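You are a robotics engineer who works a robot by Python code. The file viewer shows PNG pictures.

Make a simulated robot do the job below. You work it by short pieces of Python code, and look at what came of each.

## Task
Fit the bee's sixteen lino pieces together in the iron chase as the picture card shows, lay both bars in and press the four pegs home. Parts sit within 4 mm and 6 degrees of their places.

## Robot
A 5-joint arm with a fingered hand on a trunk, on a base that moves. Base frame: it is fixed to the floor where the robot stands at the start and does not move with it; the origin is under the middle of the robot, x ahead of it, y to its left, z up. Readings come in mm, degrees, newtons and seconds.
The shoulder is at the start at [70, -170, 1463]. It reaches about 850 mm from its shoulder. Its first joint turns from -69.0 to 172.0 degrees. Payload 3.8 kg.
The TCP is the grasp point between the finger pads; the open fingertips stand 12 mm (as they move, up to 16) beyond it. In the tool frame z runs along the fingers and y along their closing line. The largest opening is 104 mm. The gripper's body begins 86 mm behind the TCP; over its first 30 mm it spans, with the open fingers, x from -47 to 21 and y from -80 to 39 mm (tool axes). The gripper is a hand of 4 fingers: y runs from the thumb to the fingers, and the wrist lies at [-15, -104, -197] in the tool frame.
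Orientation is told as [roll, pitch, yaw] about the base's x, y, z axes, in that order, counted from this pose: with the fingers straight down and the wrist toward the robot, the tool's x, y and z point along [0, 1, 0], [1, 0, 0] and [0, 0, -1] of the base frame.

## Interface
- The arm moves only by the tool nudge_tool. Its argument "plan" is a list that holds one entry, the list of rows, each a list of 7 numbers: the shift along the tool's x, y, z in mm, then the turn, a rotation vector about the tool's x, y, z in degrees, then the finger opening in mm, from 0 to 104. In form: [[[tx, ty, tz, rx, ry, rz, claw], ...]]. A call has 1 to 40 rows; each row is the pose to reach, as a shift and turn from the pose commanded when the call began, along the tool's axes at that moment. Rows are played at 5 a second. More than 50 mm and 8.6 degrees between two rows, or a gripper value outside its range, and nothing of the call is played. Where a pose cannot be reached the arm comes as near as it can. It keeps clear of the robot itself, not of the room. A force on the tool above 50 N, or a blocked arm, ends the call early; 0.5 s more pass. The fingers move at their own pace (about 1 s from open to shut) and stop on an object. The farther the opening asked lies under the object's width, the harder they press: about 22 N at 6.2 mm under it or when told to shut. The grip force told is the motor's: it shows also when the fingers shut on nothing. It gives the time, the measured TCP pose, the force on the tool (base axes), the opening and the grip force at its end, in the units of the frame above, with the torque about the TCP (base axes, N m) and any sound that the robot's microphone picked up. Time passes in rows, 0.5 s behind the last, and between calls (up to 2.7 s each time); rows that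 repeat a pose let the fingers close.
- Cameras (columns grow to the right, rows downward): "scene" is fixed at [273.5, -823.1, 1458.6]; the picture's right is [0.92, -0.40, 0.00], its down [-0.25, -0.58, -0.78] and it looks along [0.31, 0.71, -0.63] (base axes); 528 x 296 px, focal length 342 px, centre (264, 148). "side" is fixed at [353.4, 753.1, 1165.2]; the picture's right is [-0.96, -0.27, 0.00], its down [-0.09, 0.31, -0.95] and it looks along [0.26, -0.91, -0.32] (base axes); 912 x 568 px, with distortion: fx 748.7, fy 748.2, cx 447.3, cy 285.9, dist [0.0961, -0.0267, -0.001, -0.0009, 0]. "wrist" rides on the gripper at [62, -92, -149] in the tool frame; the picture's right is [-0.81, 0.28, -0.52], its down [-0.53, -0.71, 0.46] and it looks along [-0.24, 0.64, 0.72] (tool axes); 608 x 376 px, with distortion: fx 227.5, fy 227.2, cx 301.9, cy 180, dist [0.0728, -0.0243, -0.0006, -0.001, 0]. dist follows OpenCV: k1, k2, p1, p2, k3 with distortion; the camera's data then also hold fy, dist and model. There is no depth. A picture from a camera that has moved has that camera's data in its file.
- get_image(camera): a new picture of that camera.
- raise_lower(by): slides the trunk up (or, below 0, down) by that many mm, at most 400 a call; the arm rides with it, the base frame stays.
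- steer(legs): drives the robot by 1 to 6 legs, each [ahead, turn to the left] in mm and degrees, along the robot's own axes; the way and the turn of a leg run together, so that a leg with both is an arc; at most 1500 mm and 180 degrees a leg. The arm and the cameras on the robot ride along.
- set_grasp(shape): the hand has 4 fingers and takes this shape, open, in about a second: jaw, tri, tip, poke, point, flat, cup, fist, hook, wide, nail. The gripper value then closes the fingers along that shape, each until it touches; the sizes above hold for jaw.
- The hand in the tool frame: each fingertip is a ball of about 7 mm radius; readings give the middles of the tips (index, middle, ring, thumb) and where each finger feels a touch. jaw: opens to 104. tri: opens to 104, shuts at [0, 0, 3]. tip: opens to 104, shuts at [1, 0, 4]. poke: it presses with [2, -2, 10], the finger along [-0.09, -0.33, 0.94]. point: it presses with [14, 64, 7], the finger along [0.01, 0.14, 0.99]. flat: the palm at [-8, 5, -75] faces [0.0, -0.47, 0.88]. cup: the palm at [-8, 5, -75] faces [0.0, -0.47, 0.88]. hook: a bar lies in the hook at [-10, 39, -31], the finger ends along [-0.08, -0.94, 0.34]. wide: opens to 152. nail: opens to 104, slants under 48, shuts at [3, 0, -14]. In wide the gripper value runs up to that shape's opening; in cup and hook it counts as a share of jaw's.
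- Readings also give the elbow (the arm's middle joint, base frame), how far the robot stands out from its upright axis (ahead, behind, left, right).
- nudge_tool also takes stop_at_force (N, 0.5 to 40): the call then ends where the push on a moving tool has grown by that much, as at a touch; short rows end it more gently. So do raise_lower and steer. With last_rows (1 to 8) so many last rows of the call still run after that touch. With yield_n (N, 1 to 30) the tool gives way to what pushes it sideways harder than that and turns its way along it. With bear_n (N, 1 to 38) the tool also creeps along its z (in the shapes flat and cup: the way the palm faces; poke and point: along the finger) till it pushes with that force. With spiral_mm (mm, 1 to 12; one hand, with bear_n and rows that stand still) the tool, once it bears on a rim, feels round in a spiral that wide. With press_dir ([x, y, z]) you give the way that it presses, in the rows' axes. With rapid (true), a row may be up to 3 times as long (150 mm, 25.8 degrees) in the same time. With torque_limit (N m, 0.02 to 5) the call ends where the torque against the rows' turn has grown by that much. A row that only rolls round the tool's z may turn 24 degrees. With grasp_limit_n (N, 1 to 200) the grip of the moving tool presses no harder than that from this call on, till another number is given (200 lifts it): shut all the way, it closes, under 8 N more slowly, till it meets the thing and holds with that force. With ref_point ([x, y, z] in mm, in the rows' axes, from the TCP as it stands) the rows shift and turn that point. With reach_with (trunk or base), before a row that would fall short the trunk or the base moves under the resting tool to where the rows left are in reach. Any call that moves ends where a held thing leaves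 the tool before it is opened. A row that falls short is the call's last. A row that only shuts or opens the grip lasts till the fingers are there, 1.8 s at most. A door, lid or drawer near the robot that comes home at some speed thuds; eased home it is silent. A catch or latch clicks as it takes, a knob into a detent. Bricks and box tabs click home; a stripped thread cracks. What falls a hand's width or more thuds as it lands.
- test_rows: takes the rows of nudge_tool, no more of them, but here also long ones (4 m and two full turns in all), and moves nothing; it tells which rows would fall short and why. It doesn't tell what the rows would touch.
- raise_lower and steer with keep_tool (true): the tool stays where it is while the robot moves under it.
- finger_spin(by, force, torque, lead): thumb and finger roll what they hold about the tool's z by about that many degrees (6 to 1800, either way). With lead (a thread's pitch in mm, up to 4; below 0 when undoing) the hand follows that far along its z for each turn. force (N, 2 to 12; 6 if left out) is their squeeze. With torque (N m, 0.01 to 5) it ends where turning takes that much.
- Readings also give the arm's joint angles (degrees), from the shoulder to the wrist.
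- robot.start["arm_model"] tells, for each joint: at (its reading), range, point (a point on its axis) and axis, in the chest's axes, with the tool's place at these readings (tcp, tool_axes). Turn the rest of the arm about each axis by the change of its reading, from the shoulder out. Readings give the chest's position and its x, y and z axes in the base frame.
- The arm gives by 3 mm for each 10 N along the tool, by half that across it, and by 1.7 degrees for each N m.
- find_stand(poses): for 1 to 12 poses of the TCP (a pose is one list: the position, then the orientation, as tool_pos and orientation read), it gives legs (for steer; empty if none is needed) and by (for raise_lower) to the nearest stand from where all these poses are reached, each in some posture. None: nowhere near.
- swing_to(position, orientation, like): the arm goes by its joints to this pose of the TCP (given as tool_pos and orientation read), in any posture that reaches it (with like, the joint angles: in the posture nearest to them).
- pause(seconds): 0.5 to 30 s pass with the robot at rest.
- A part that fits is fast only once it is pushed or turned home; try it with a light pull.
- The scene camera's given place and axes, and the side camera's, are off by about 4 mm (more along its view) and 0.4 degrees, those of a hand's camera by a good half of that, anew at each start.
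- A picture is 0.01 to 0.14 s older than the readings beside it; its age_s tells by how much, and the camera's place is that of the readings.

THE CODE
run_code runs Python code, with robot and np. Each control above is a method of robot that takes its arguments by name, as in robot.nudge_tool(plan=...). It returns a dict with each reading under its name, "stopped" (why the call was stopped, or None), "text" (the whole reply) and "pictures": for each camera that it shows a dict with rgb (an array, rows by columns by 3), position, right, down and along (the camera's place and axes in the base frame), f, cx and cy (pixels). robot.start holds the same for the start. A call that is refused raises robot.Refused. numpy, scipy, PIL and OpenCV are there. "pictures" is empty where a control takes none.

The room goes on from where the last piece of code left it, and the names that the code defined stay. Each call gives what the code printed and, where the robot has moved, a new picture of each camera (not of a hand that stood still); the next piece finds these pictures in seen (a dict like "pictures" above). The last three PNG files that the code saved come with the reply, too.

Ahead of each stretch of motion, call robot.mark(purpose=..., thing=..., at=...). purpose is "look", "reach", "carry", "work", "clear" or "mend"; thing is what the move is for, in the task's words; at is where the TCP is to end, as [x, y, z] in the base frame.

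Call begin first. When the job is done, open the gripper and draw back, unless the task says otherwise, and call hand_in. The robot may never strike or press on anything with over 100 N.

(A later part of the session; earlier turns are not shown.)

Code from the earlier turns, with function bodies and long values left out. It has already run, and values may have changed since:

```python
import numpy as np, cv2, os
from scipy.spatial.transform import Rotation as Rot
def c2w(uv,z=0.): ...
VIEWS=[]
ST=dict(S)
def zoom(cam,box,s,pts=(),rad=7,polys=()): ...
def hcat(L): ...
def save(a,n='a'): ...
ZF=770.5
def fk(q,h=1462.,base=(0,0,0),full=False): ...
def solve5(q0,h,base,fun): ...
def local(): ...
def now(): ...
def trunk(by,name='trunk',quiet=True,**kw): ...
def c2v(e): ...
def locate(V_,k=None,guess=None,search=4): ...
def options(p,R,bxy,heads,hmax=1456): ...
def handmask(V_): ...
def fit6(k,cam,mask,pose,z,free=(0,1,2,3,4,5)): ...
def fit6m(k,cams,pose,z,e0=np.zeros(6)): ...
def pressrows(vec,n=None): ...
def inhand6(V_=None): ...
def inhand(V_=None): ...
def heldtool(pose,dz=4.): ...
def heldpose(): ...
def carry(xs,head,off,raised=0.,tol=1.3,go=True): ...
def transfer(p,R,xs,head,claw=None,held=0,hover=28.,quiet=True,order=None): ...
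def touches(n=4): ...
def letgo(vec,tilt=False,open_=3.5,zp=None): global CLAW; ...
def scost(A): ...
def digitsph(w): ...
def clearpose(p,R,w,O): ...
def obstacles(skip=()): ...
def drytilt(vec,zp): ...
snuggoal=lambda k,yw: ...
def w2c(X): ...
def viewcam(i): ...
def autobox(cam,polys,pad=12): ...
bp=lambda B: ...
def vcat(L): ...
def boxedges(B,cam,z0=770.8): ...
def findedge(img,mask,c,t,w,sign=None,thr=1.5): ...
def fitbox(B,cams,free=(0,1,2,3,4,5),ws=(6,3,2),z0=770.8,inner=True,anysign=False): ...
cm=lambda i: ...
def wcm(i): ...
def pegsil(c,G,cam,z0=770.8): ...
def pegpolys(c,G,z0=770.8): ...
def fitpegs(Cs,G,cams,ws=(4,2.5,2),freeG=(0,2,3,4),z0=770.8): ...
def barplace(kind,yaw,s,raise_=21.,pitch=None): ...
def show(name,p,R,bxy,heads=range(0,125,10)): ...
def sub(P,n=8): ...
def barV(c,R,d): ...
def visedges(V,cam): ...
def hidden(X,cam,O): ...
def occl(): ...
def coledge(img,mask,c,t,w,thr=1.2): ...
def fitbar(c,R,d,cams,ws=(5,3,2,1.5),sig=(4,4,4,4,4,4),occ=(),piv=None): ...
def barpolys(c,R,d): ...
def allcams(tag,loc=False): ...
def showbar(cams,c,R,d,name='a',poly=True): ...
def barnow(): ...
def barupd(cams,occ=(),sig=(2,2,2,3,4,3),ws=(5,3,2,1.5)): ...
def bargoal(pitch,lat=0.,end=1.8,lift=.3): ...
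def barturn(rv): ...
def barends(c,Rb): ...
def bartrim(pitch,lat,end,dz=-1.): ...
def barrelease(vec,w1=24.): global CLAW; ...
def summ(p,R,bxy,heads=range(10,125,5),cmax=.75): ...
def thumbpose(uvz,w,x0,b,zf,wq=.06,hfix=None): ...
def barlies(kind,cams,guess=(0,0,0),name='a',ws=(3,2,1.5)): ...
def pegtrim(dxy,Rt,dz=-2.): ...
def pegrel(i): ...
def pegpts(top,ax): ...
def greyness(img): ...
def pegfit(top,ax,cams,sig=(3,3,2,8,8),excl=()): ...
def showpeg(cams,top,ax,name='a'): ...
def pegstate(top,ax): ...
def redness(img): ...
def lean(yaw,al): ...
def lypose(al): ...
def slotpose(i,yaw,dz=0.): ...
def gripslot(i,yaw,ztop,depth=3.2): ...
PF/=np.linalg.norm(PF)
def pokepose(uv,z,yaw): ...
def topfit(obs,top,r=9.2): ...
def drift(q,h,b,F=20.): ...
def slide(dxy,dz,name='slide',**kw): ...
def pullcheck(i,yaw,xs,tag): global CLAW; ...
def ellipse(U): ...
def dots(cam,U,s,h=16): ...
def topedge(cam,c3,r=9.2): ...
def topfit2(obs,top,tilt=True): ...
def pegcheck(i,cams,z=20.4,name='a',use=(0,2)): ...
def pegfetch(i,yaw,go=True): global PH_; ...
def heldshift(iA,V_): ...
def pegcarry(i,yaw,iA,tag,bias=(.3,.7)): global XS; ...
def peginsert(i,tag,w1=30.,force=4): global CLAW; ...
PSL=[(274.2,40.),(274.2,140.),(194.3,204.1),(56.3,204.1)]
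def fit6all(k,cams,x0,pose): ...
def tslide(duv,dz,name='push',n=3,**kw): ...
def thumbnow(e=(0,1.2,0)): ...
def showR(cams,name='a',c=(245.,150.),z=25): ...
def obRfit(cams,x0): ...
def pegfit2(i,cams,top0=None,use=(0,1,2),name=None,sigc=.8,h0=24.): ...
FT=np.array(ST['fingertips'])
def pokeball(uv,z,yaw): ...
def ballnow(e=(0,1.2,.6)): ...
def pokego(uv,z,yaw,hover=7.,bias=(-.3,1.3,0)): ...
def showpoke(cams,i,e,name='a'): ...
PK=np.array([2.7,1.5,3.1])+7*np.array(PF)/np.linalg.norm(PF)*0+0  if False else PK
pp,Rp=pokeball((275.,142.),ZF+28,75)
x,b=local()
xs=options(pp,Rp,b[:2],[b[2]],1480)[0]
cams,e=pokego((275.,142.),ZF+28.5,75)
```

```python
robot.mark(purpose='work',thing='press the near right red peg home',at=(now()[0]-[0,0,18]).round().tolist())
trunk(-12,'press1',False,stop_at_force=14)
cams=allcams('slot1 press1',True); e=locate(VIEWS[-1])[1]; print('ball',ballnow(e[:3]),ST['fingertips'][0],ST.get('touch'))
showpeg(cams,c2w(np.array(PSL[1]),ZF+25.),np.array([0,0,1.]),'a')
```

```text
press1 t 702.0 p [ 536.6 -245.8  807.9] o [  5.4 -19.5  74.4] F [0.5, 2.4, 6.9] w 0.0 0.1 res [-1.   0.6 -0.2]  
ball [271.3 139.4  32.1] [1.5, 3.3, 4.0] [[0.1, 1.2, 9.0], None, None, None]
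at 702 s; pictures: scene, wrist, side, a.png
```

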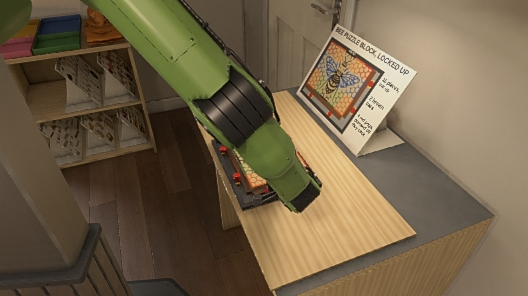

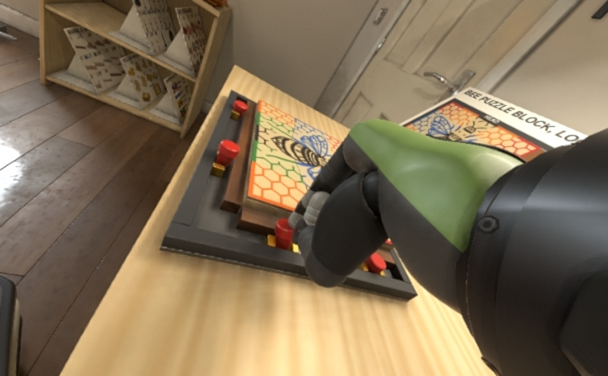

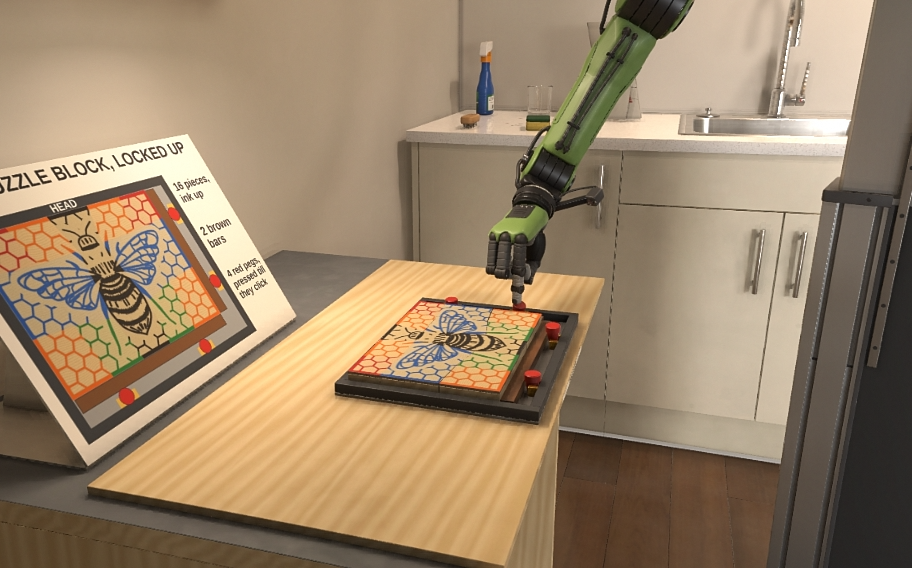

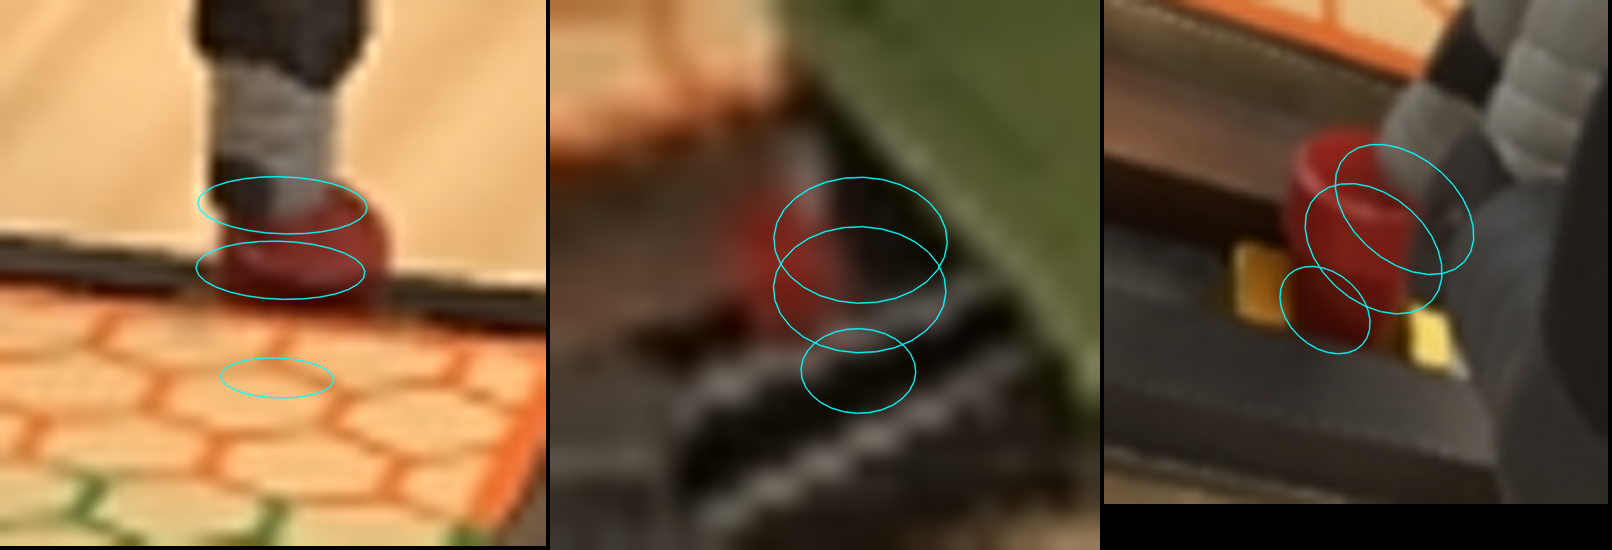

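```python
slide(c2v(np.array([4.8,-0.8]))[:2],-1.5,'upright')
cams=allcams('slot1 upright',True); e=locate(VIEWS[-1])[1]; print('ball',ballnow(e[:3]),ST['fingertips'][0],ST.get('touch'))
showpeg(cams,c2w(np.array(PSL[1]),ZF+24.),np.array([0,0,1.]),'a')
```

```text
upright t 703.2 p [ 538.1 -249.5  807.6] o [  5.4 -19.6  74.3] F [0.5, 3.3, 6.0] w 0.0 0.0 res [ 0.2 -0.8 -0.3]  
ball [279.2 140.2  31.8] [2.2, -1.0, 2.2] [[-2.0, 0.2, 7.7], None, None, None]
at 703 s; pictures: scene, wrist, side, a.png
```

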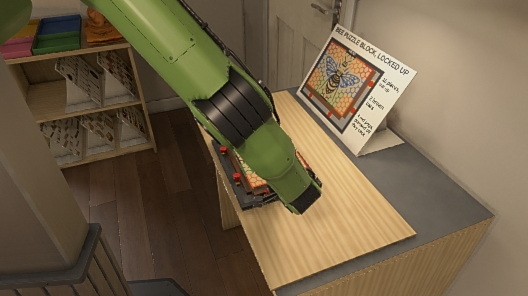

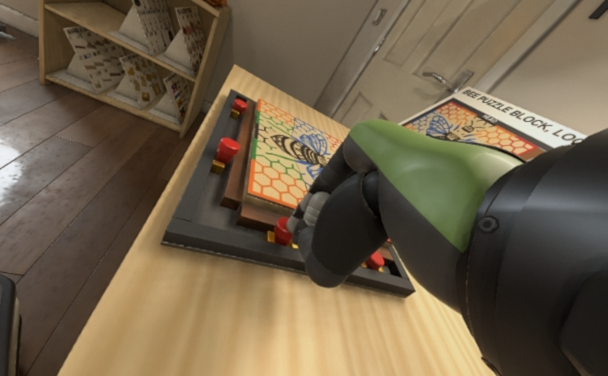

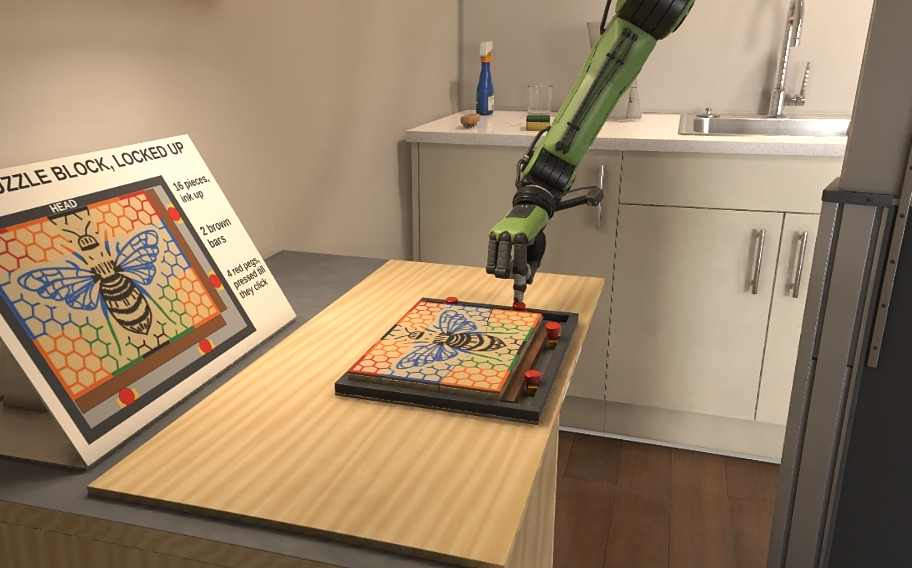

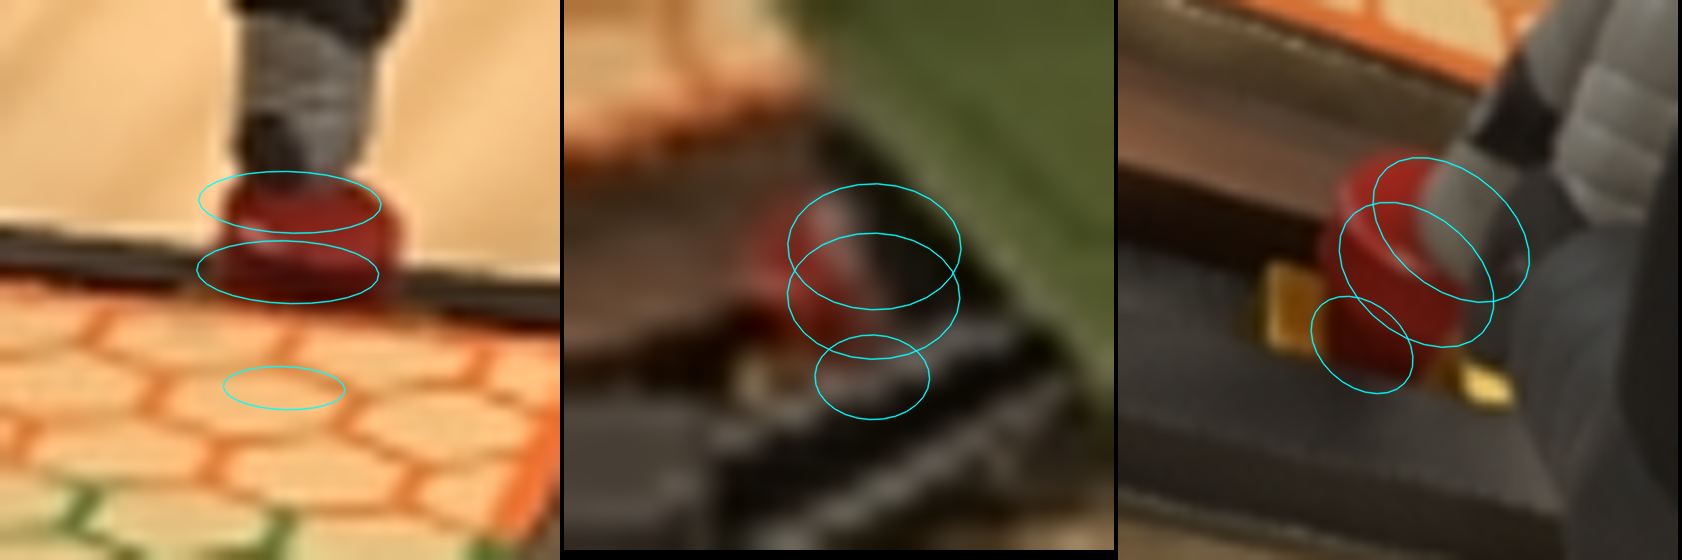

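```python
trunk(-11.5,'press2',False,stop_at_force=22)
cams=allcams('slot1 pressed',True); e=locate(VIEWS[-1])[1]; print('ball',ballnow(e[:3]),ST['fingertips'][0],ST.get('touch'))
showpeg(cams,c2w(np.array(PSL[1]),ZF+20.3),np.array([0,0,1.]),'a')
```

```text
press2 t 704.6 p [ 541.2 -250.2  802.8] o [  5.5 -20.1  74.8] F [-0.8, -1.0, 9.1] w 0.0 0.0 res [-0.5  0.6 -0.2] STOP the force on the tool changed by as much as was asked; the commanded pose is now the measured one {'heard': 'snap'}
ball [282.6 137.5  27. ] [2.7, -2.9, 1.4] [[5.8, -0.2, 8.6], None, None, None]
at 705 s; pictures: scene, wrist, side, a.png
```

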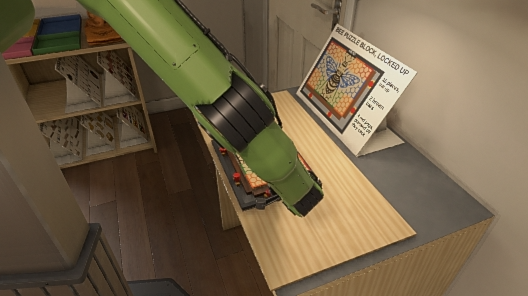

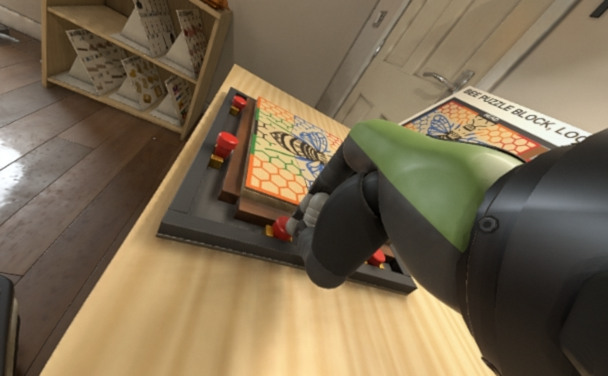

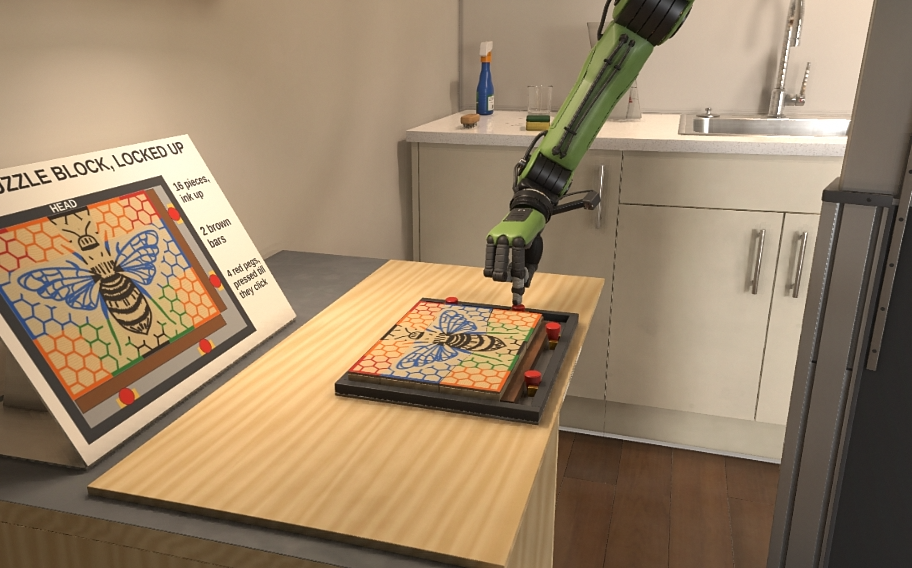

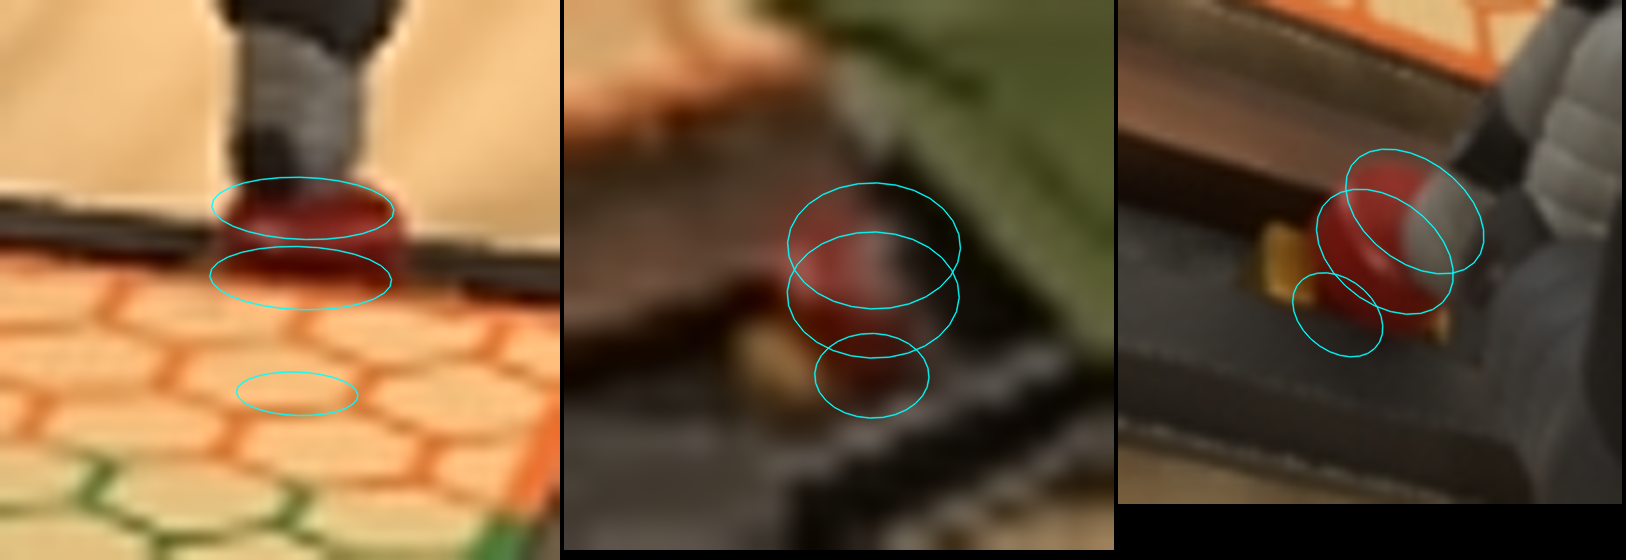

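```python
slide(c2v(np.array([-4.2,0.8]))[:2],-2.5,'straighten')
cams=allcams('slot1 straightened',True); e=locate(VIEWS[-1])[1]; print('ball',ballnow(e[:3]),ST['fingertips'][0],ST.get('touch'))
showpeg(cams,c2w(np.array(PSL[1]),ZF+19.7),np.array([0,0,1.]),'a')
```

```text
straighten t 705.7 p [ 541.3 -248.9  801.5] o [  5.5 -19.9  74.4] F [2.5, -7.8, 19.6] w 0.0 0.0 res [-0.7 -1.2 -0.7]  
ball [281.  137.7  26.3] [2.7, -2.9, 1.4] [[2.8, -0.9, 8.9], None, None, None]
at 706 s; pictures: scene, wrist, side, a.png
```

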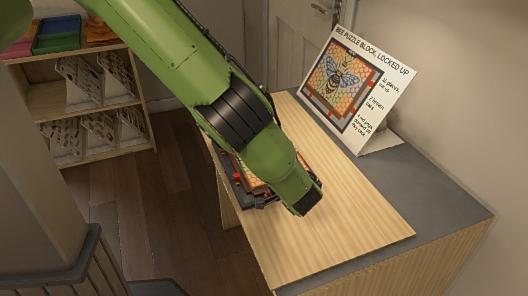

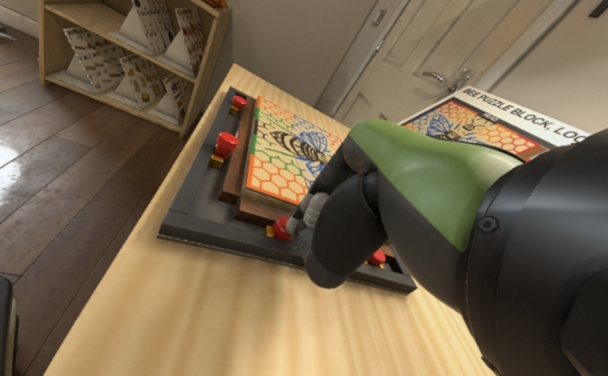

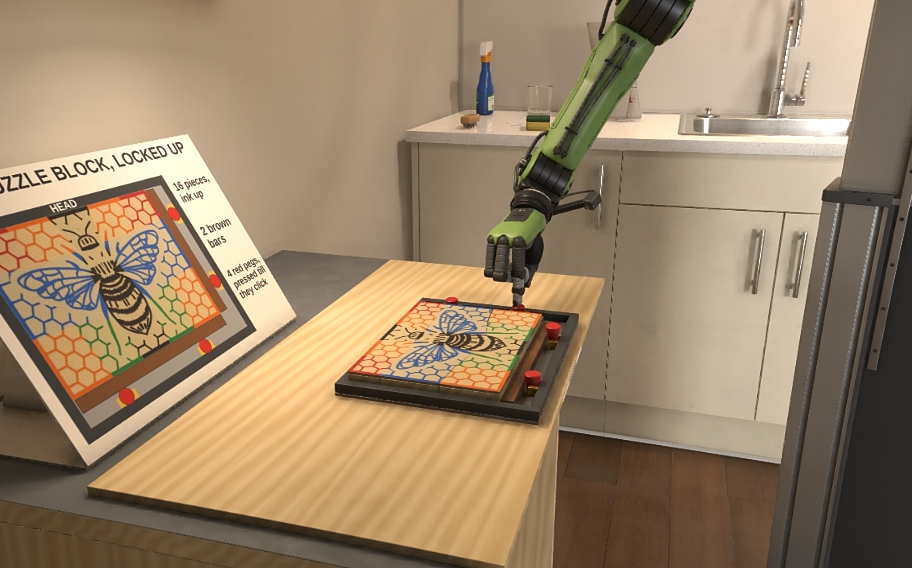

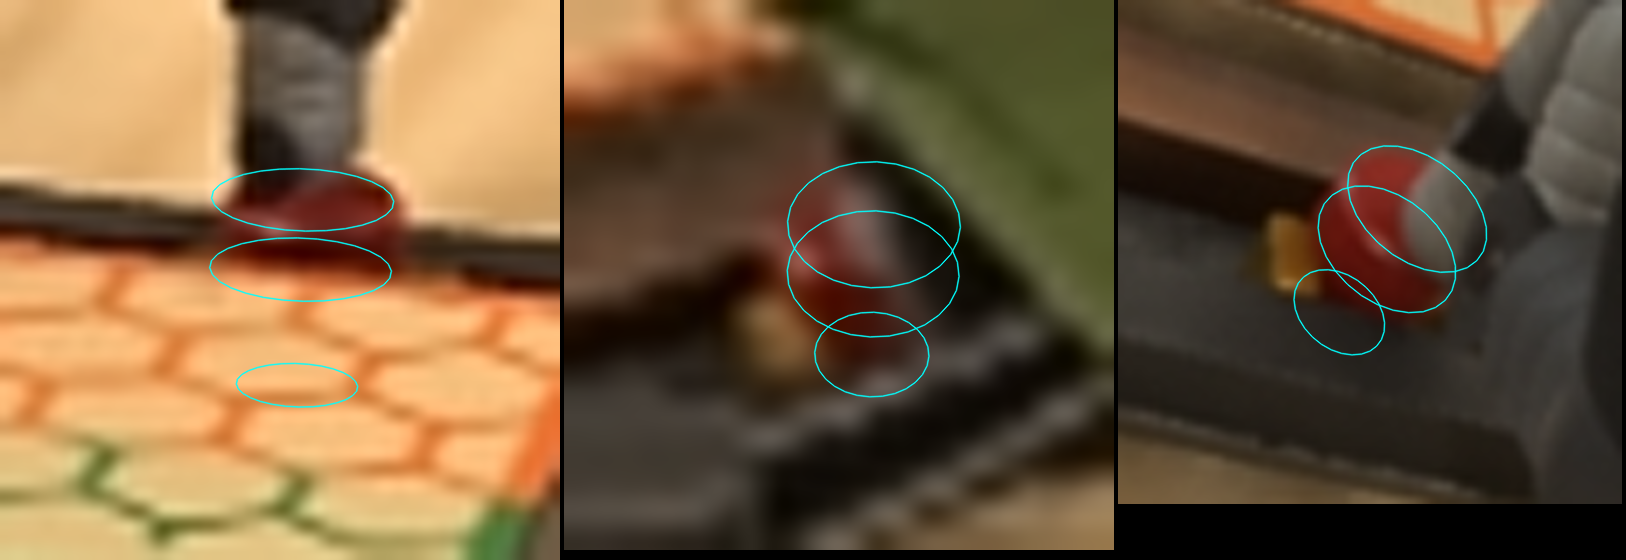

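```python
pp,Rp=pokeball((197.,204.8),ZF+29,76)
robot.mark(purpose='reach',thing='the lower right red peg',at=pp.round().tolist())
x,b=local(); xs=options(pp,Rp,b[:2],[b[2]],1480)[0]; print(x.round(1),xs.round(1))
trunk(max(30.,xs[5]+14-x[5]),'up',False)
cams,e=pokego((197.,204.8),ZF+29.5,76); showpoke(cams,2,e)
pegfit2(1,cams,use=(0,2),name='b',h0=20.); pegfit2(2,cams,use=(0,2),name='c',h0=28.)
```

```text
[ -40.7   40.4   53.6   46.4   41.9 1412.4] [ -43.3   36.5   76.7   25.1   37.5 1421.1   71.9    0.2]
up t 706.8 p [ 540.2 -246.5  828.2] o [  5.4 -19.9  74.3] F [0.3, -0.6, 0.7] w 0.0 0.1 res [ 0.8  0.2 -1.2]  
up 0.0 {'room': 3, 'tilt': 21, 'length': 122, 'rows': 7} [49. 57. 66. 72. 65. 54. 48.]
arm t 708.5 {'room': 3, 'tilt': 21, 'length': 122, 'rows': 7} 7 dq 0.4
bias [ 1.1  1.3  0.1  0.  -0.   0.1] ball [195.9 203.2  43.8] [2.4, 1.3, 2.9]
slot 1 top [274.5 139.6  18.8] lean u,v [ -5.7 -14.2] cost 34.6
slot 2 top [191.1 203.4  27.6] lean u,v [-13.8  -8.4] cost 16.7
at 709 s; pictures: scene, wrist, side, a.png, b.png, c.png
```

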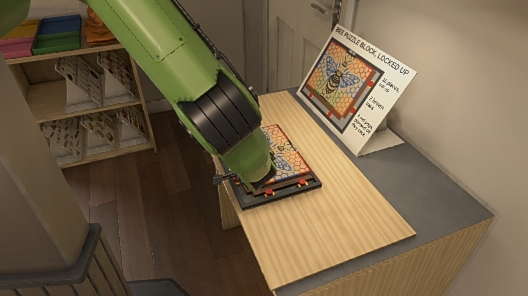

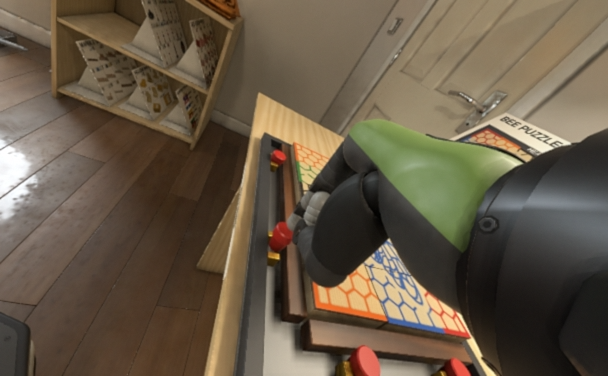

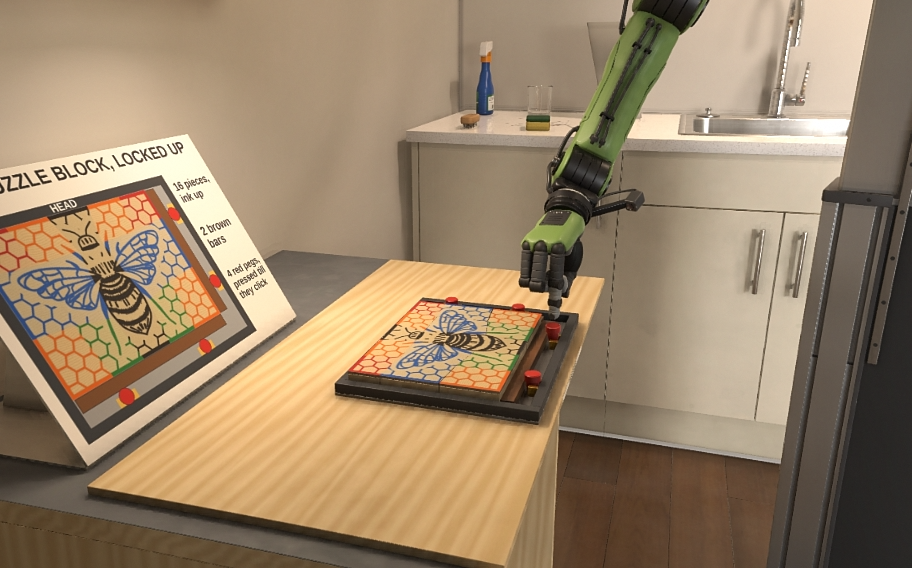

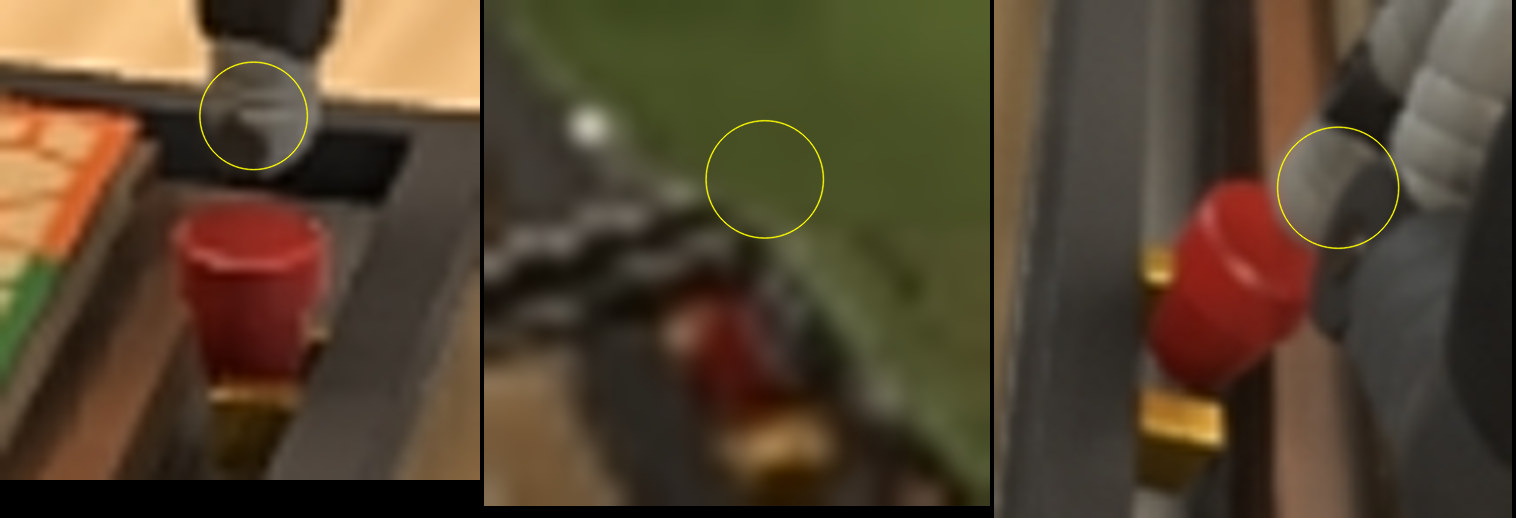

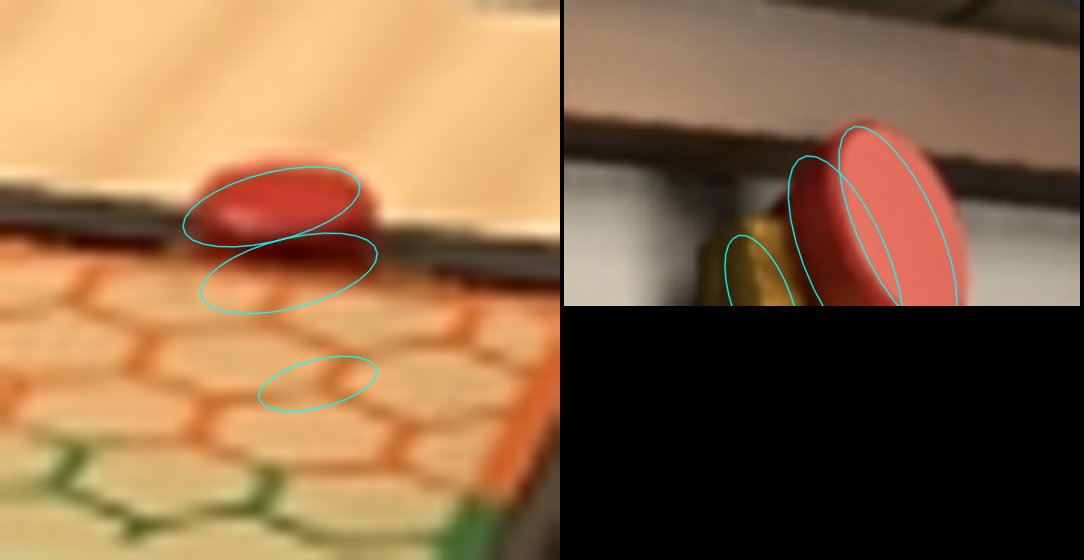

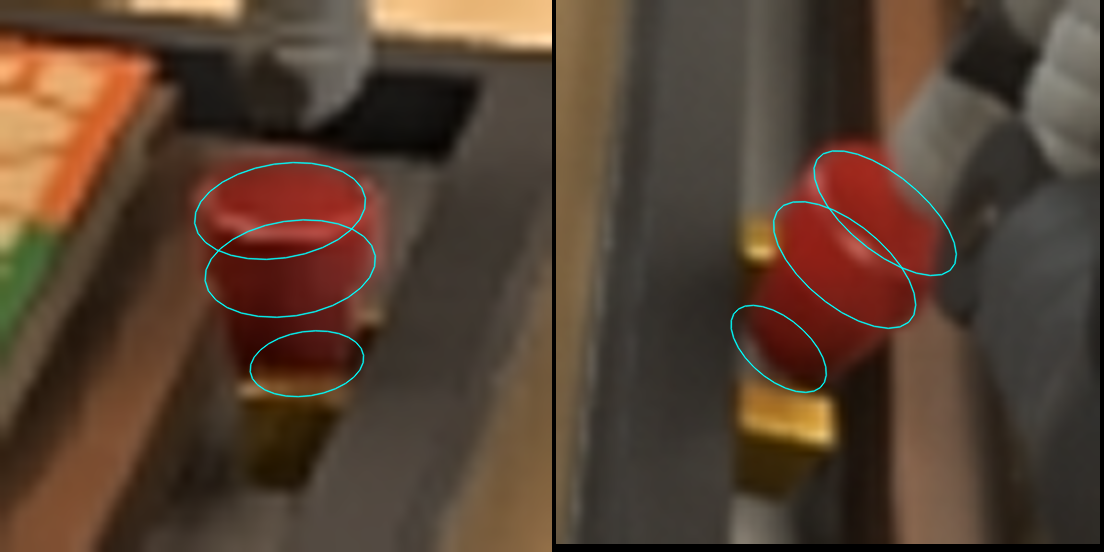

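```python
robot.mark(purpose='work',thing='press the lower right red peg home',at=(now()[0]-[0,0,19]).round().tolist())
trunk(-11.5,'press1',False,stop_at_force=14)
cams=allcams('slot2 press1',True); e=locate(VIEWS[-1])[1]; print('ball',ballnow(e[:3]),ST['fingertips'][0],ST.get('touch'))
showpeg(cams,c2w(np.array(PSL[2]),ZF+26.),np.array([0,0,1.]),'a')
```

```text
press1 t 710.4 p [ 474.4 -167.   810.8] o [  5.3 -19.4  75. ] F [0.2, -1.0, 5.4] w 0.0 0.1 res [ 0.1 -0.4  0.3]  
ball [195.3 204.4  34.6] [2.4, 1.3, 2.9] [[0.9, 0.8, 8.8], None, None, None]
at 710 s; pictures: scene, wrist, side, a.png
```

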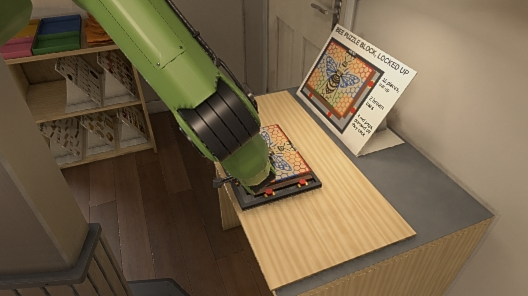

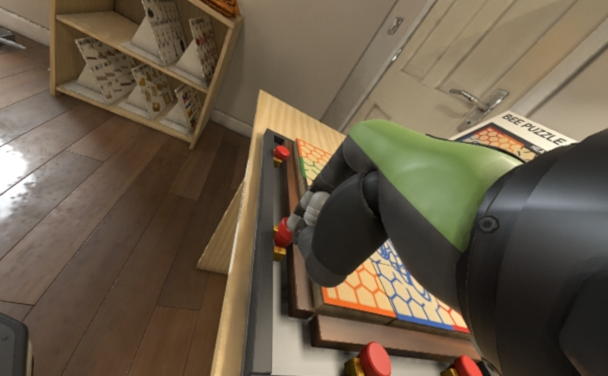

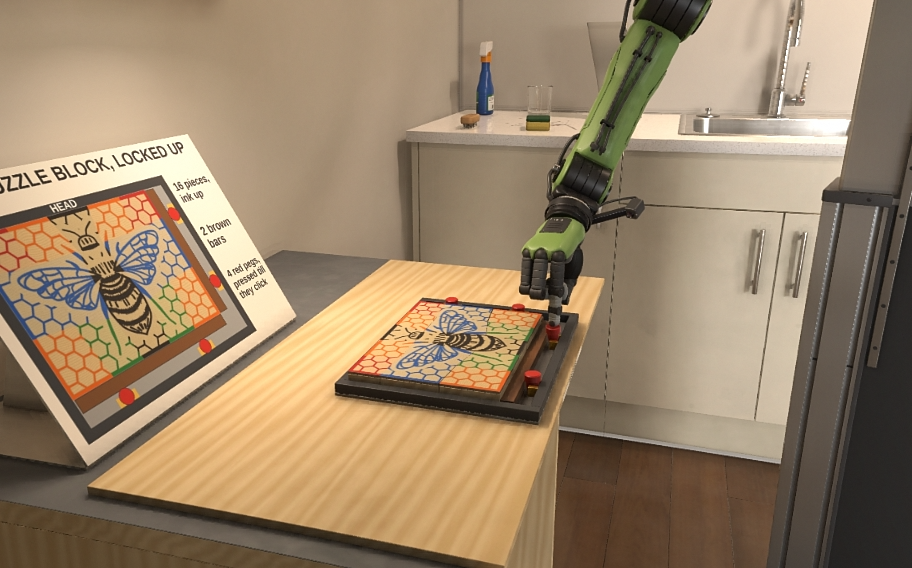

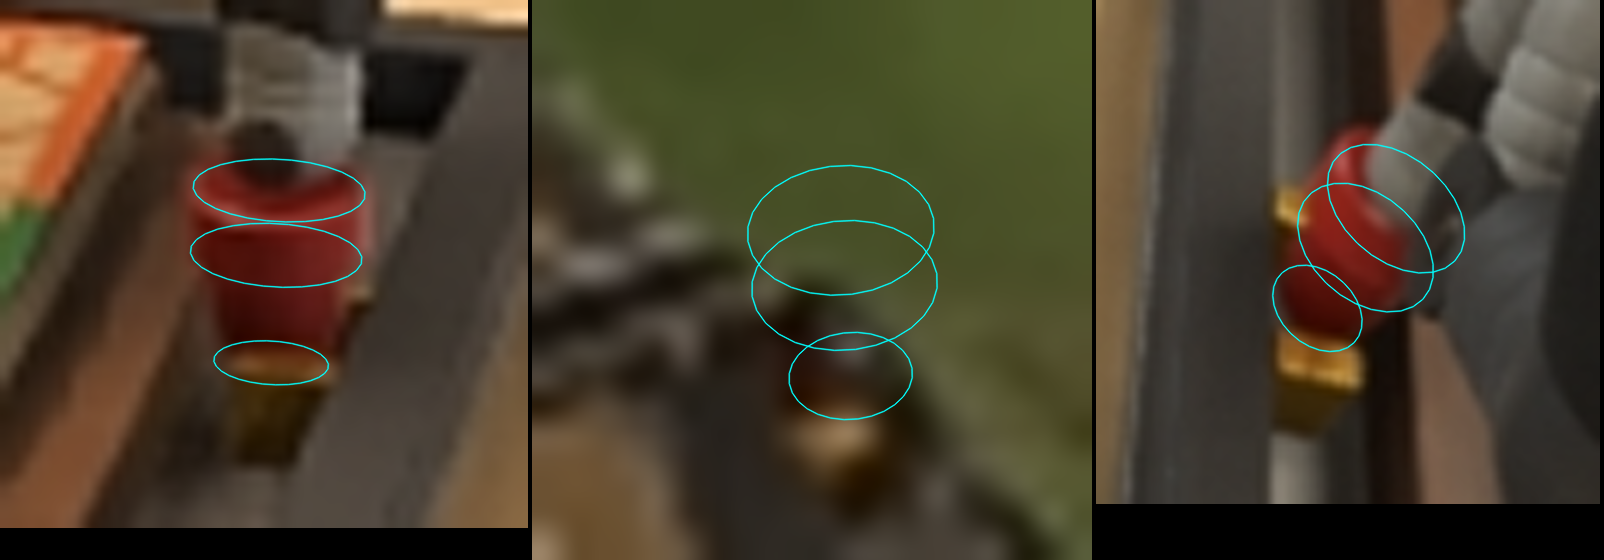

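```python
slide(c2v(np.array([3.6,0.2]))[:2],-2.0,'upright')
cams=allcams('slot2 upright',True); e=locate(VIEWS[-1])[1]; print('ball',ballnow(e[:3]),ST['fingertips'][0],ST.get('touch'))
showpeg(cams,c2w(np.array(PSL[2]),ZF+25.),np.array([0,0,1.]),'a')
```

```text
upright t 711.5 p [ 473.8 -169.   809. ] o [  5.3 -19.5  75.1] F [0.1, 1.4, 4.5] w 0.0 0.1 res [-0.8 -0.2 -1. ]  
ball [196.3 204.6  32.4] [2.5, 2.4, 3.9] [[3.7, 4.6, 11.0], None, None, None]
at 711 s; pictures: scene, wrist, side, a.png
```

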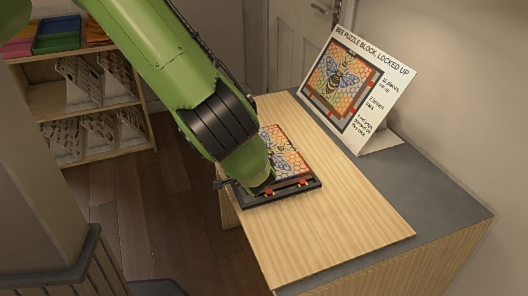

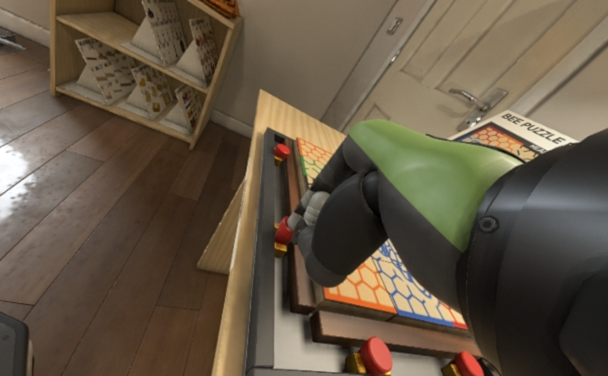

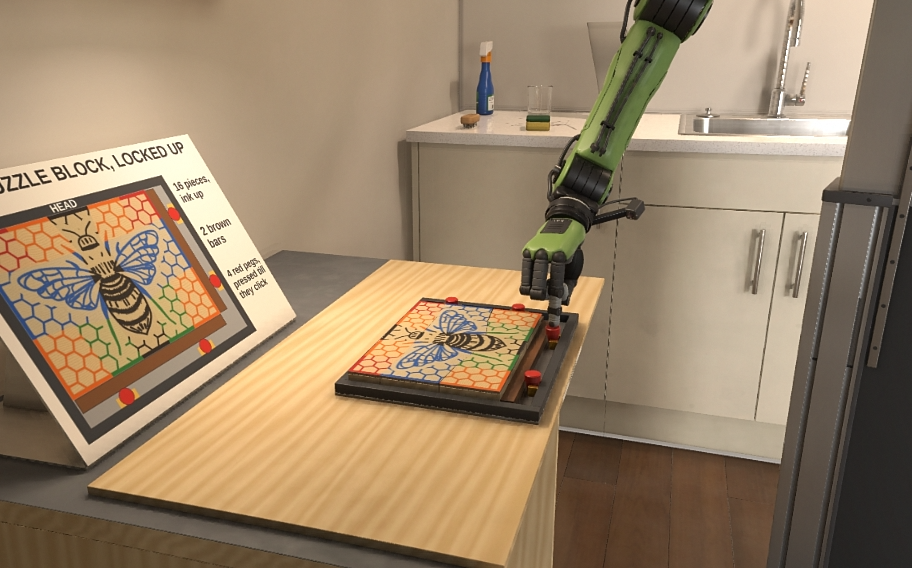

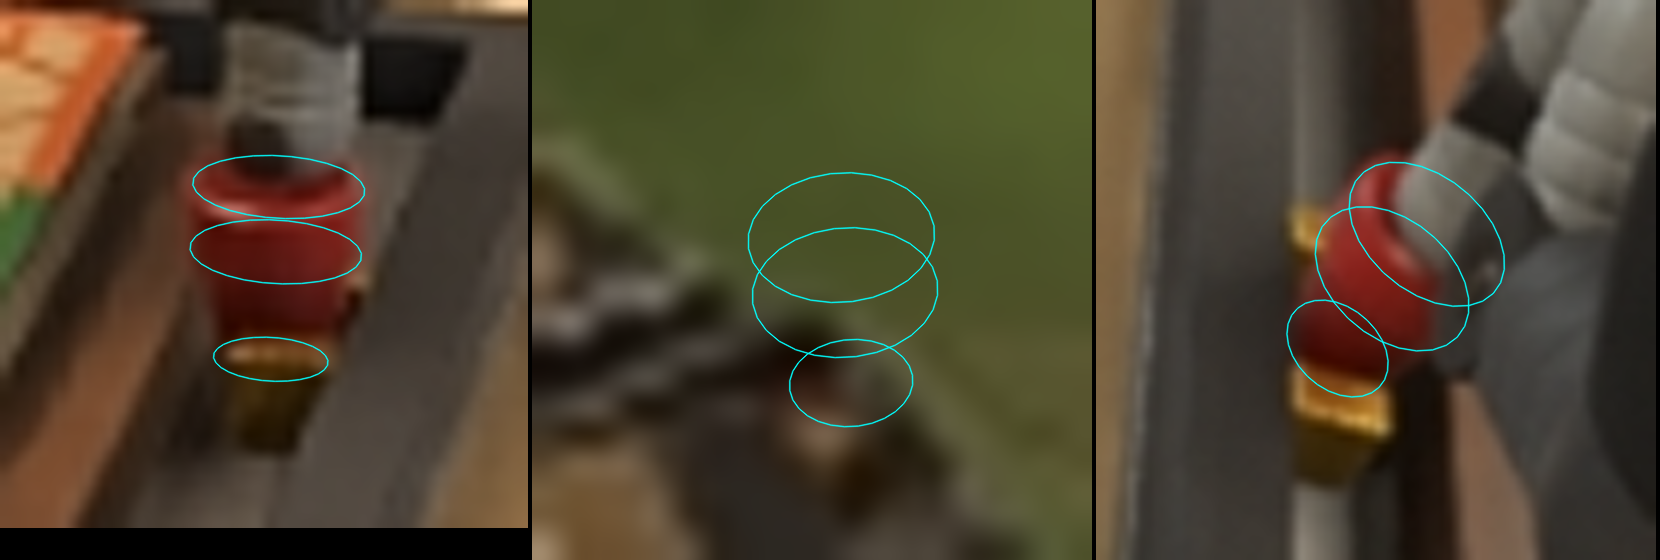

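```python
x,b=local(); p,R=now(); dxy=c2v(np.array([2.8,0.9]))[:2]; P=p+R@PK+np.r_[dxy,-12.5]
q=solve5(x[:5],x[5],b,lambda p_,R_:np.r_[10*(p_+R_@PK-P),Rot.from_matrix(R_@R.T).as_rotvec(degrees=True)]); p1,R1=fk(q,x[5],b); tr=Rot.from_matrix(R1@R.T).as_rotvec(degrees=True); print(tr.round(1),(q-x[:5]).round(1))
assert np.linalg.norm(tr)<5
slide(dxy,-12.5,'press2',stop_at_force=24)
cams=allcams('slot2 pressed',True); e=locate(VIEWS[-1])[1]; print('ball',ballnow(e[:3]),ST['fingertips'][0],ST.get('touch'))
showpeg(cams,c2w(np.array(PSL[2]),ZF+20.),np.array([0,0,1.]),'a')
```

```text
[ 0.2 -0.9 -1.2] [ 1.7 -2.2 -3.2  1.3 -2. ]
press2 t 712.9 p [ 474.5 -166.6  802.9] o [  4.7 -20.8  74.8] F [1.6, 0.4, 4.1] w 0.0 0.0 res [-0.9 -0.5 -0.7] STOP stopped in row 3: the force on the tool changed by as much as was asked; the commanded pose now lies on the row's line, as far along as the tool got {'heard': 'snap', 'stopped in row 3': "the force on the tool changed by as much as was asked; the commanded pose now lies on the row's line, as far along as the tool got"}
ball [198.8 206.   26.2] [3.3, -2.7, 1.9] [[4.0, -0.2, 9.5], None, None, None]
at 713 s; pictures: scene, wrist, side, a.png
```

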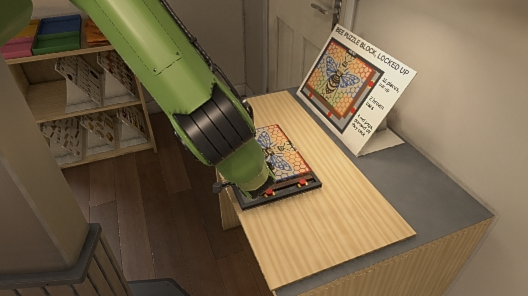

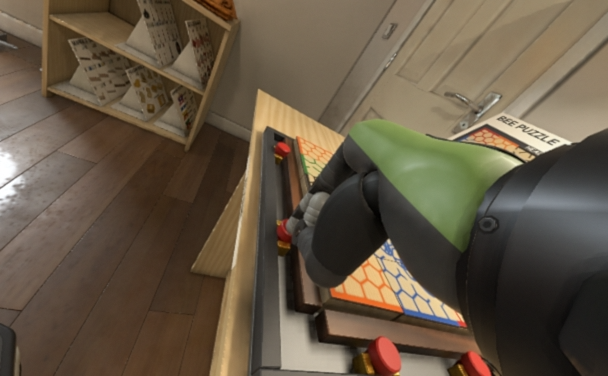

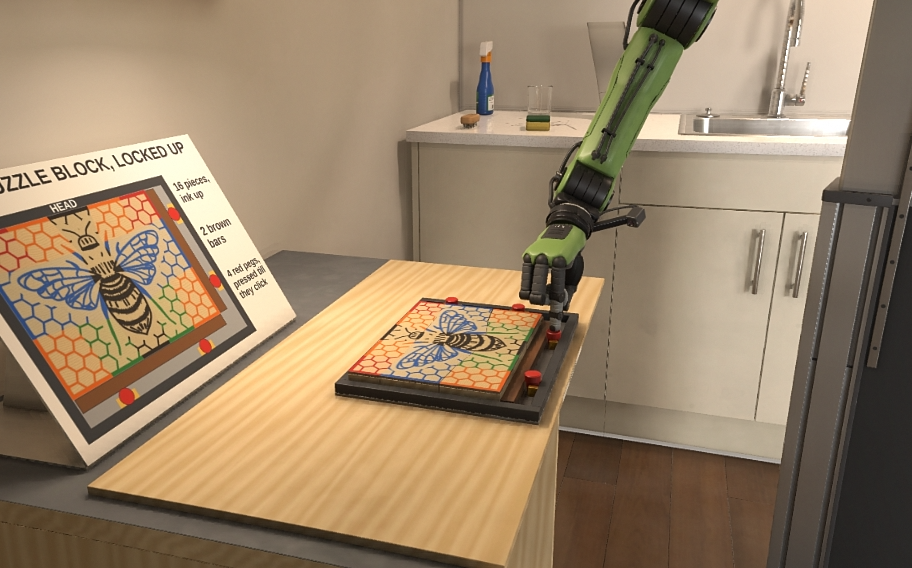

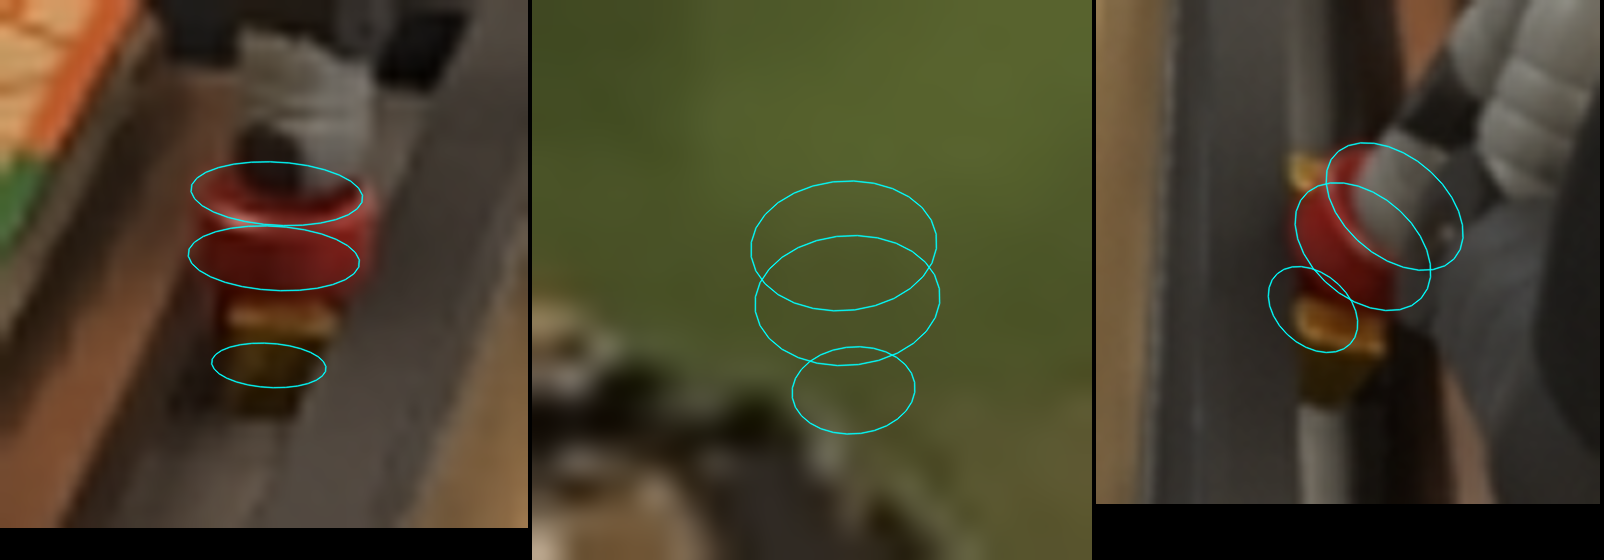

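```python
robot.mark(purpose='clear',thing='the lower right red peg',at=(now()[0]+[0,0,34]).round().tolist())
trunk(34,'up',False)
cams=allcams('all pressed',True)
for i in (2,3):
    tT,aT=pegcheck(i,cams,20.2,None,use=(0,2))
ims=[]
for i in range(4):
    row=[]
    for cam,_ in (cams[0],cams[2]):
        top=c2w(np.array(PSL[i]),ZF+20); A,B=pegpts(top,np.array([0,0,1.])); c=cam.proj(top-[0,0,5]); h=int(min(19*cam.fx/((top-cam.C)@cam.R[2]),45))
        try:
            a=zoom(cam,(c[0]-h,c[1]-h,c[0]+h,c[1]+h),max(1,int(180/h)),polys=A); row.append(a)
        except Exception as ex: row.append(np.zeros((50,50,3),np.uint8))
    ims.append(vcat(row))
save(hcat(ims),'a')
```

```text
up t 714.0 p [ 474.4 -168.4  834.9] o [  4.6 -20.6  74.8] F [0.4, -0.8, 0.2] w 0.0 0.1 res [-0.2  0.2  0.5]  
slot 2 ('top', array([195.2, 204.6,  19.9]), 'foot', array([196.4, 204.1,  -0.4])) [-3.5 -1.3 -0.3  0.1]
slot 3 ('top', array([ 57.1, 203.8,  21. ]), 'foot', array([ 55.8, 204. ,   0.7])) [ 3.5  0.7 -0.1 -0.3]
at 714 s; pictures: scene, wrist, side, a.png
```

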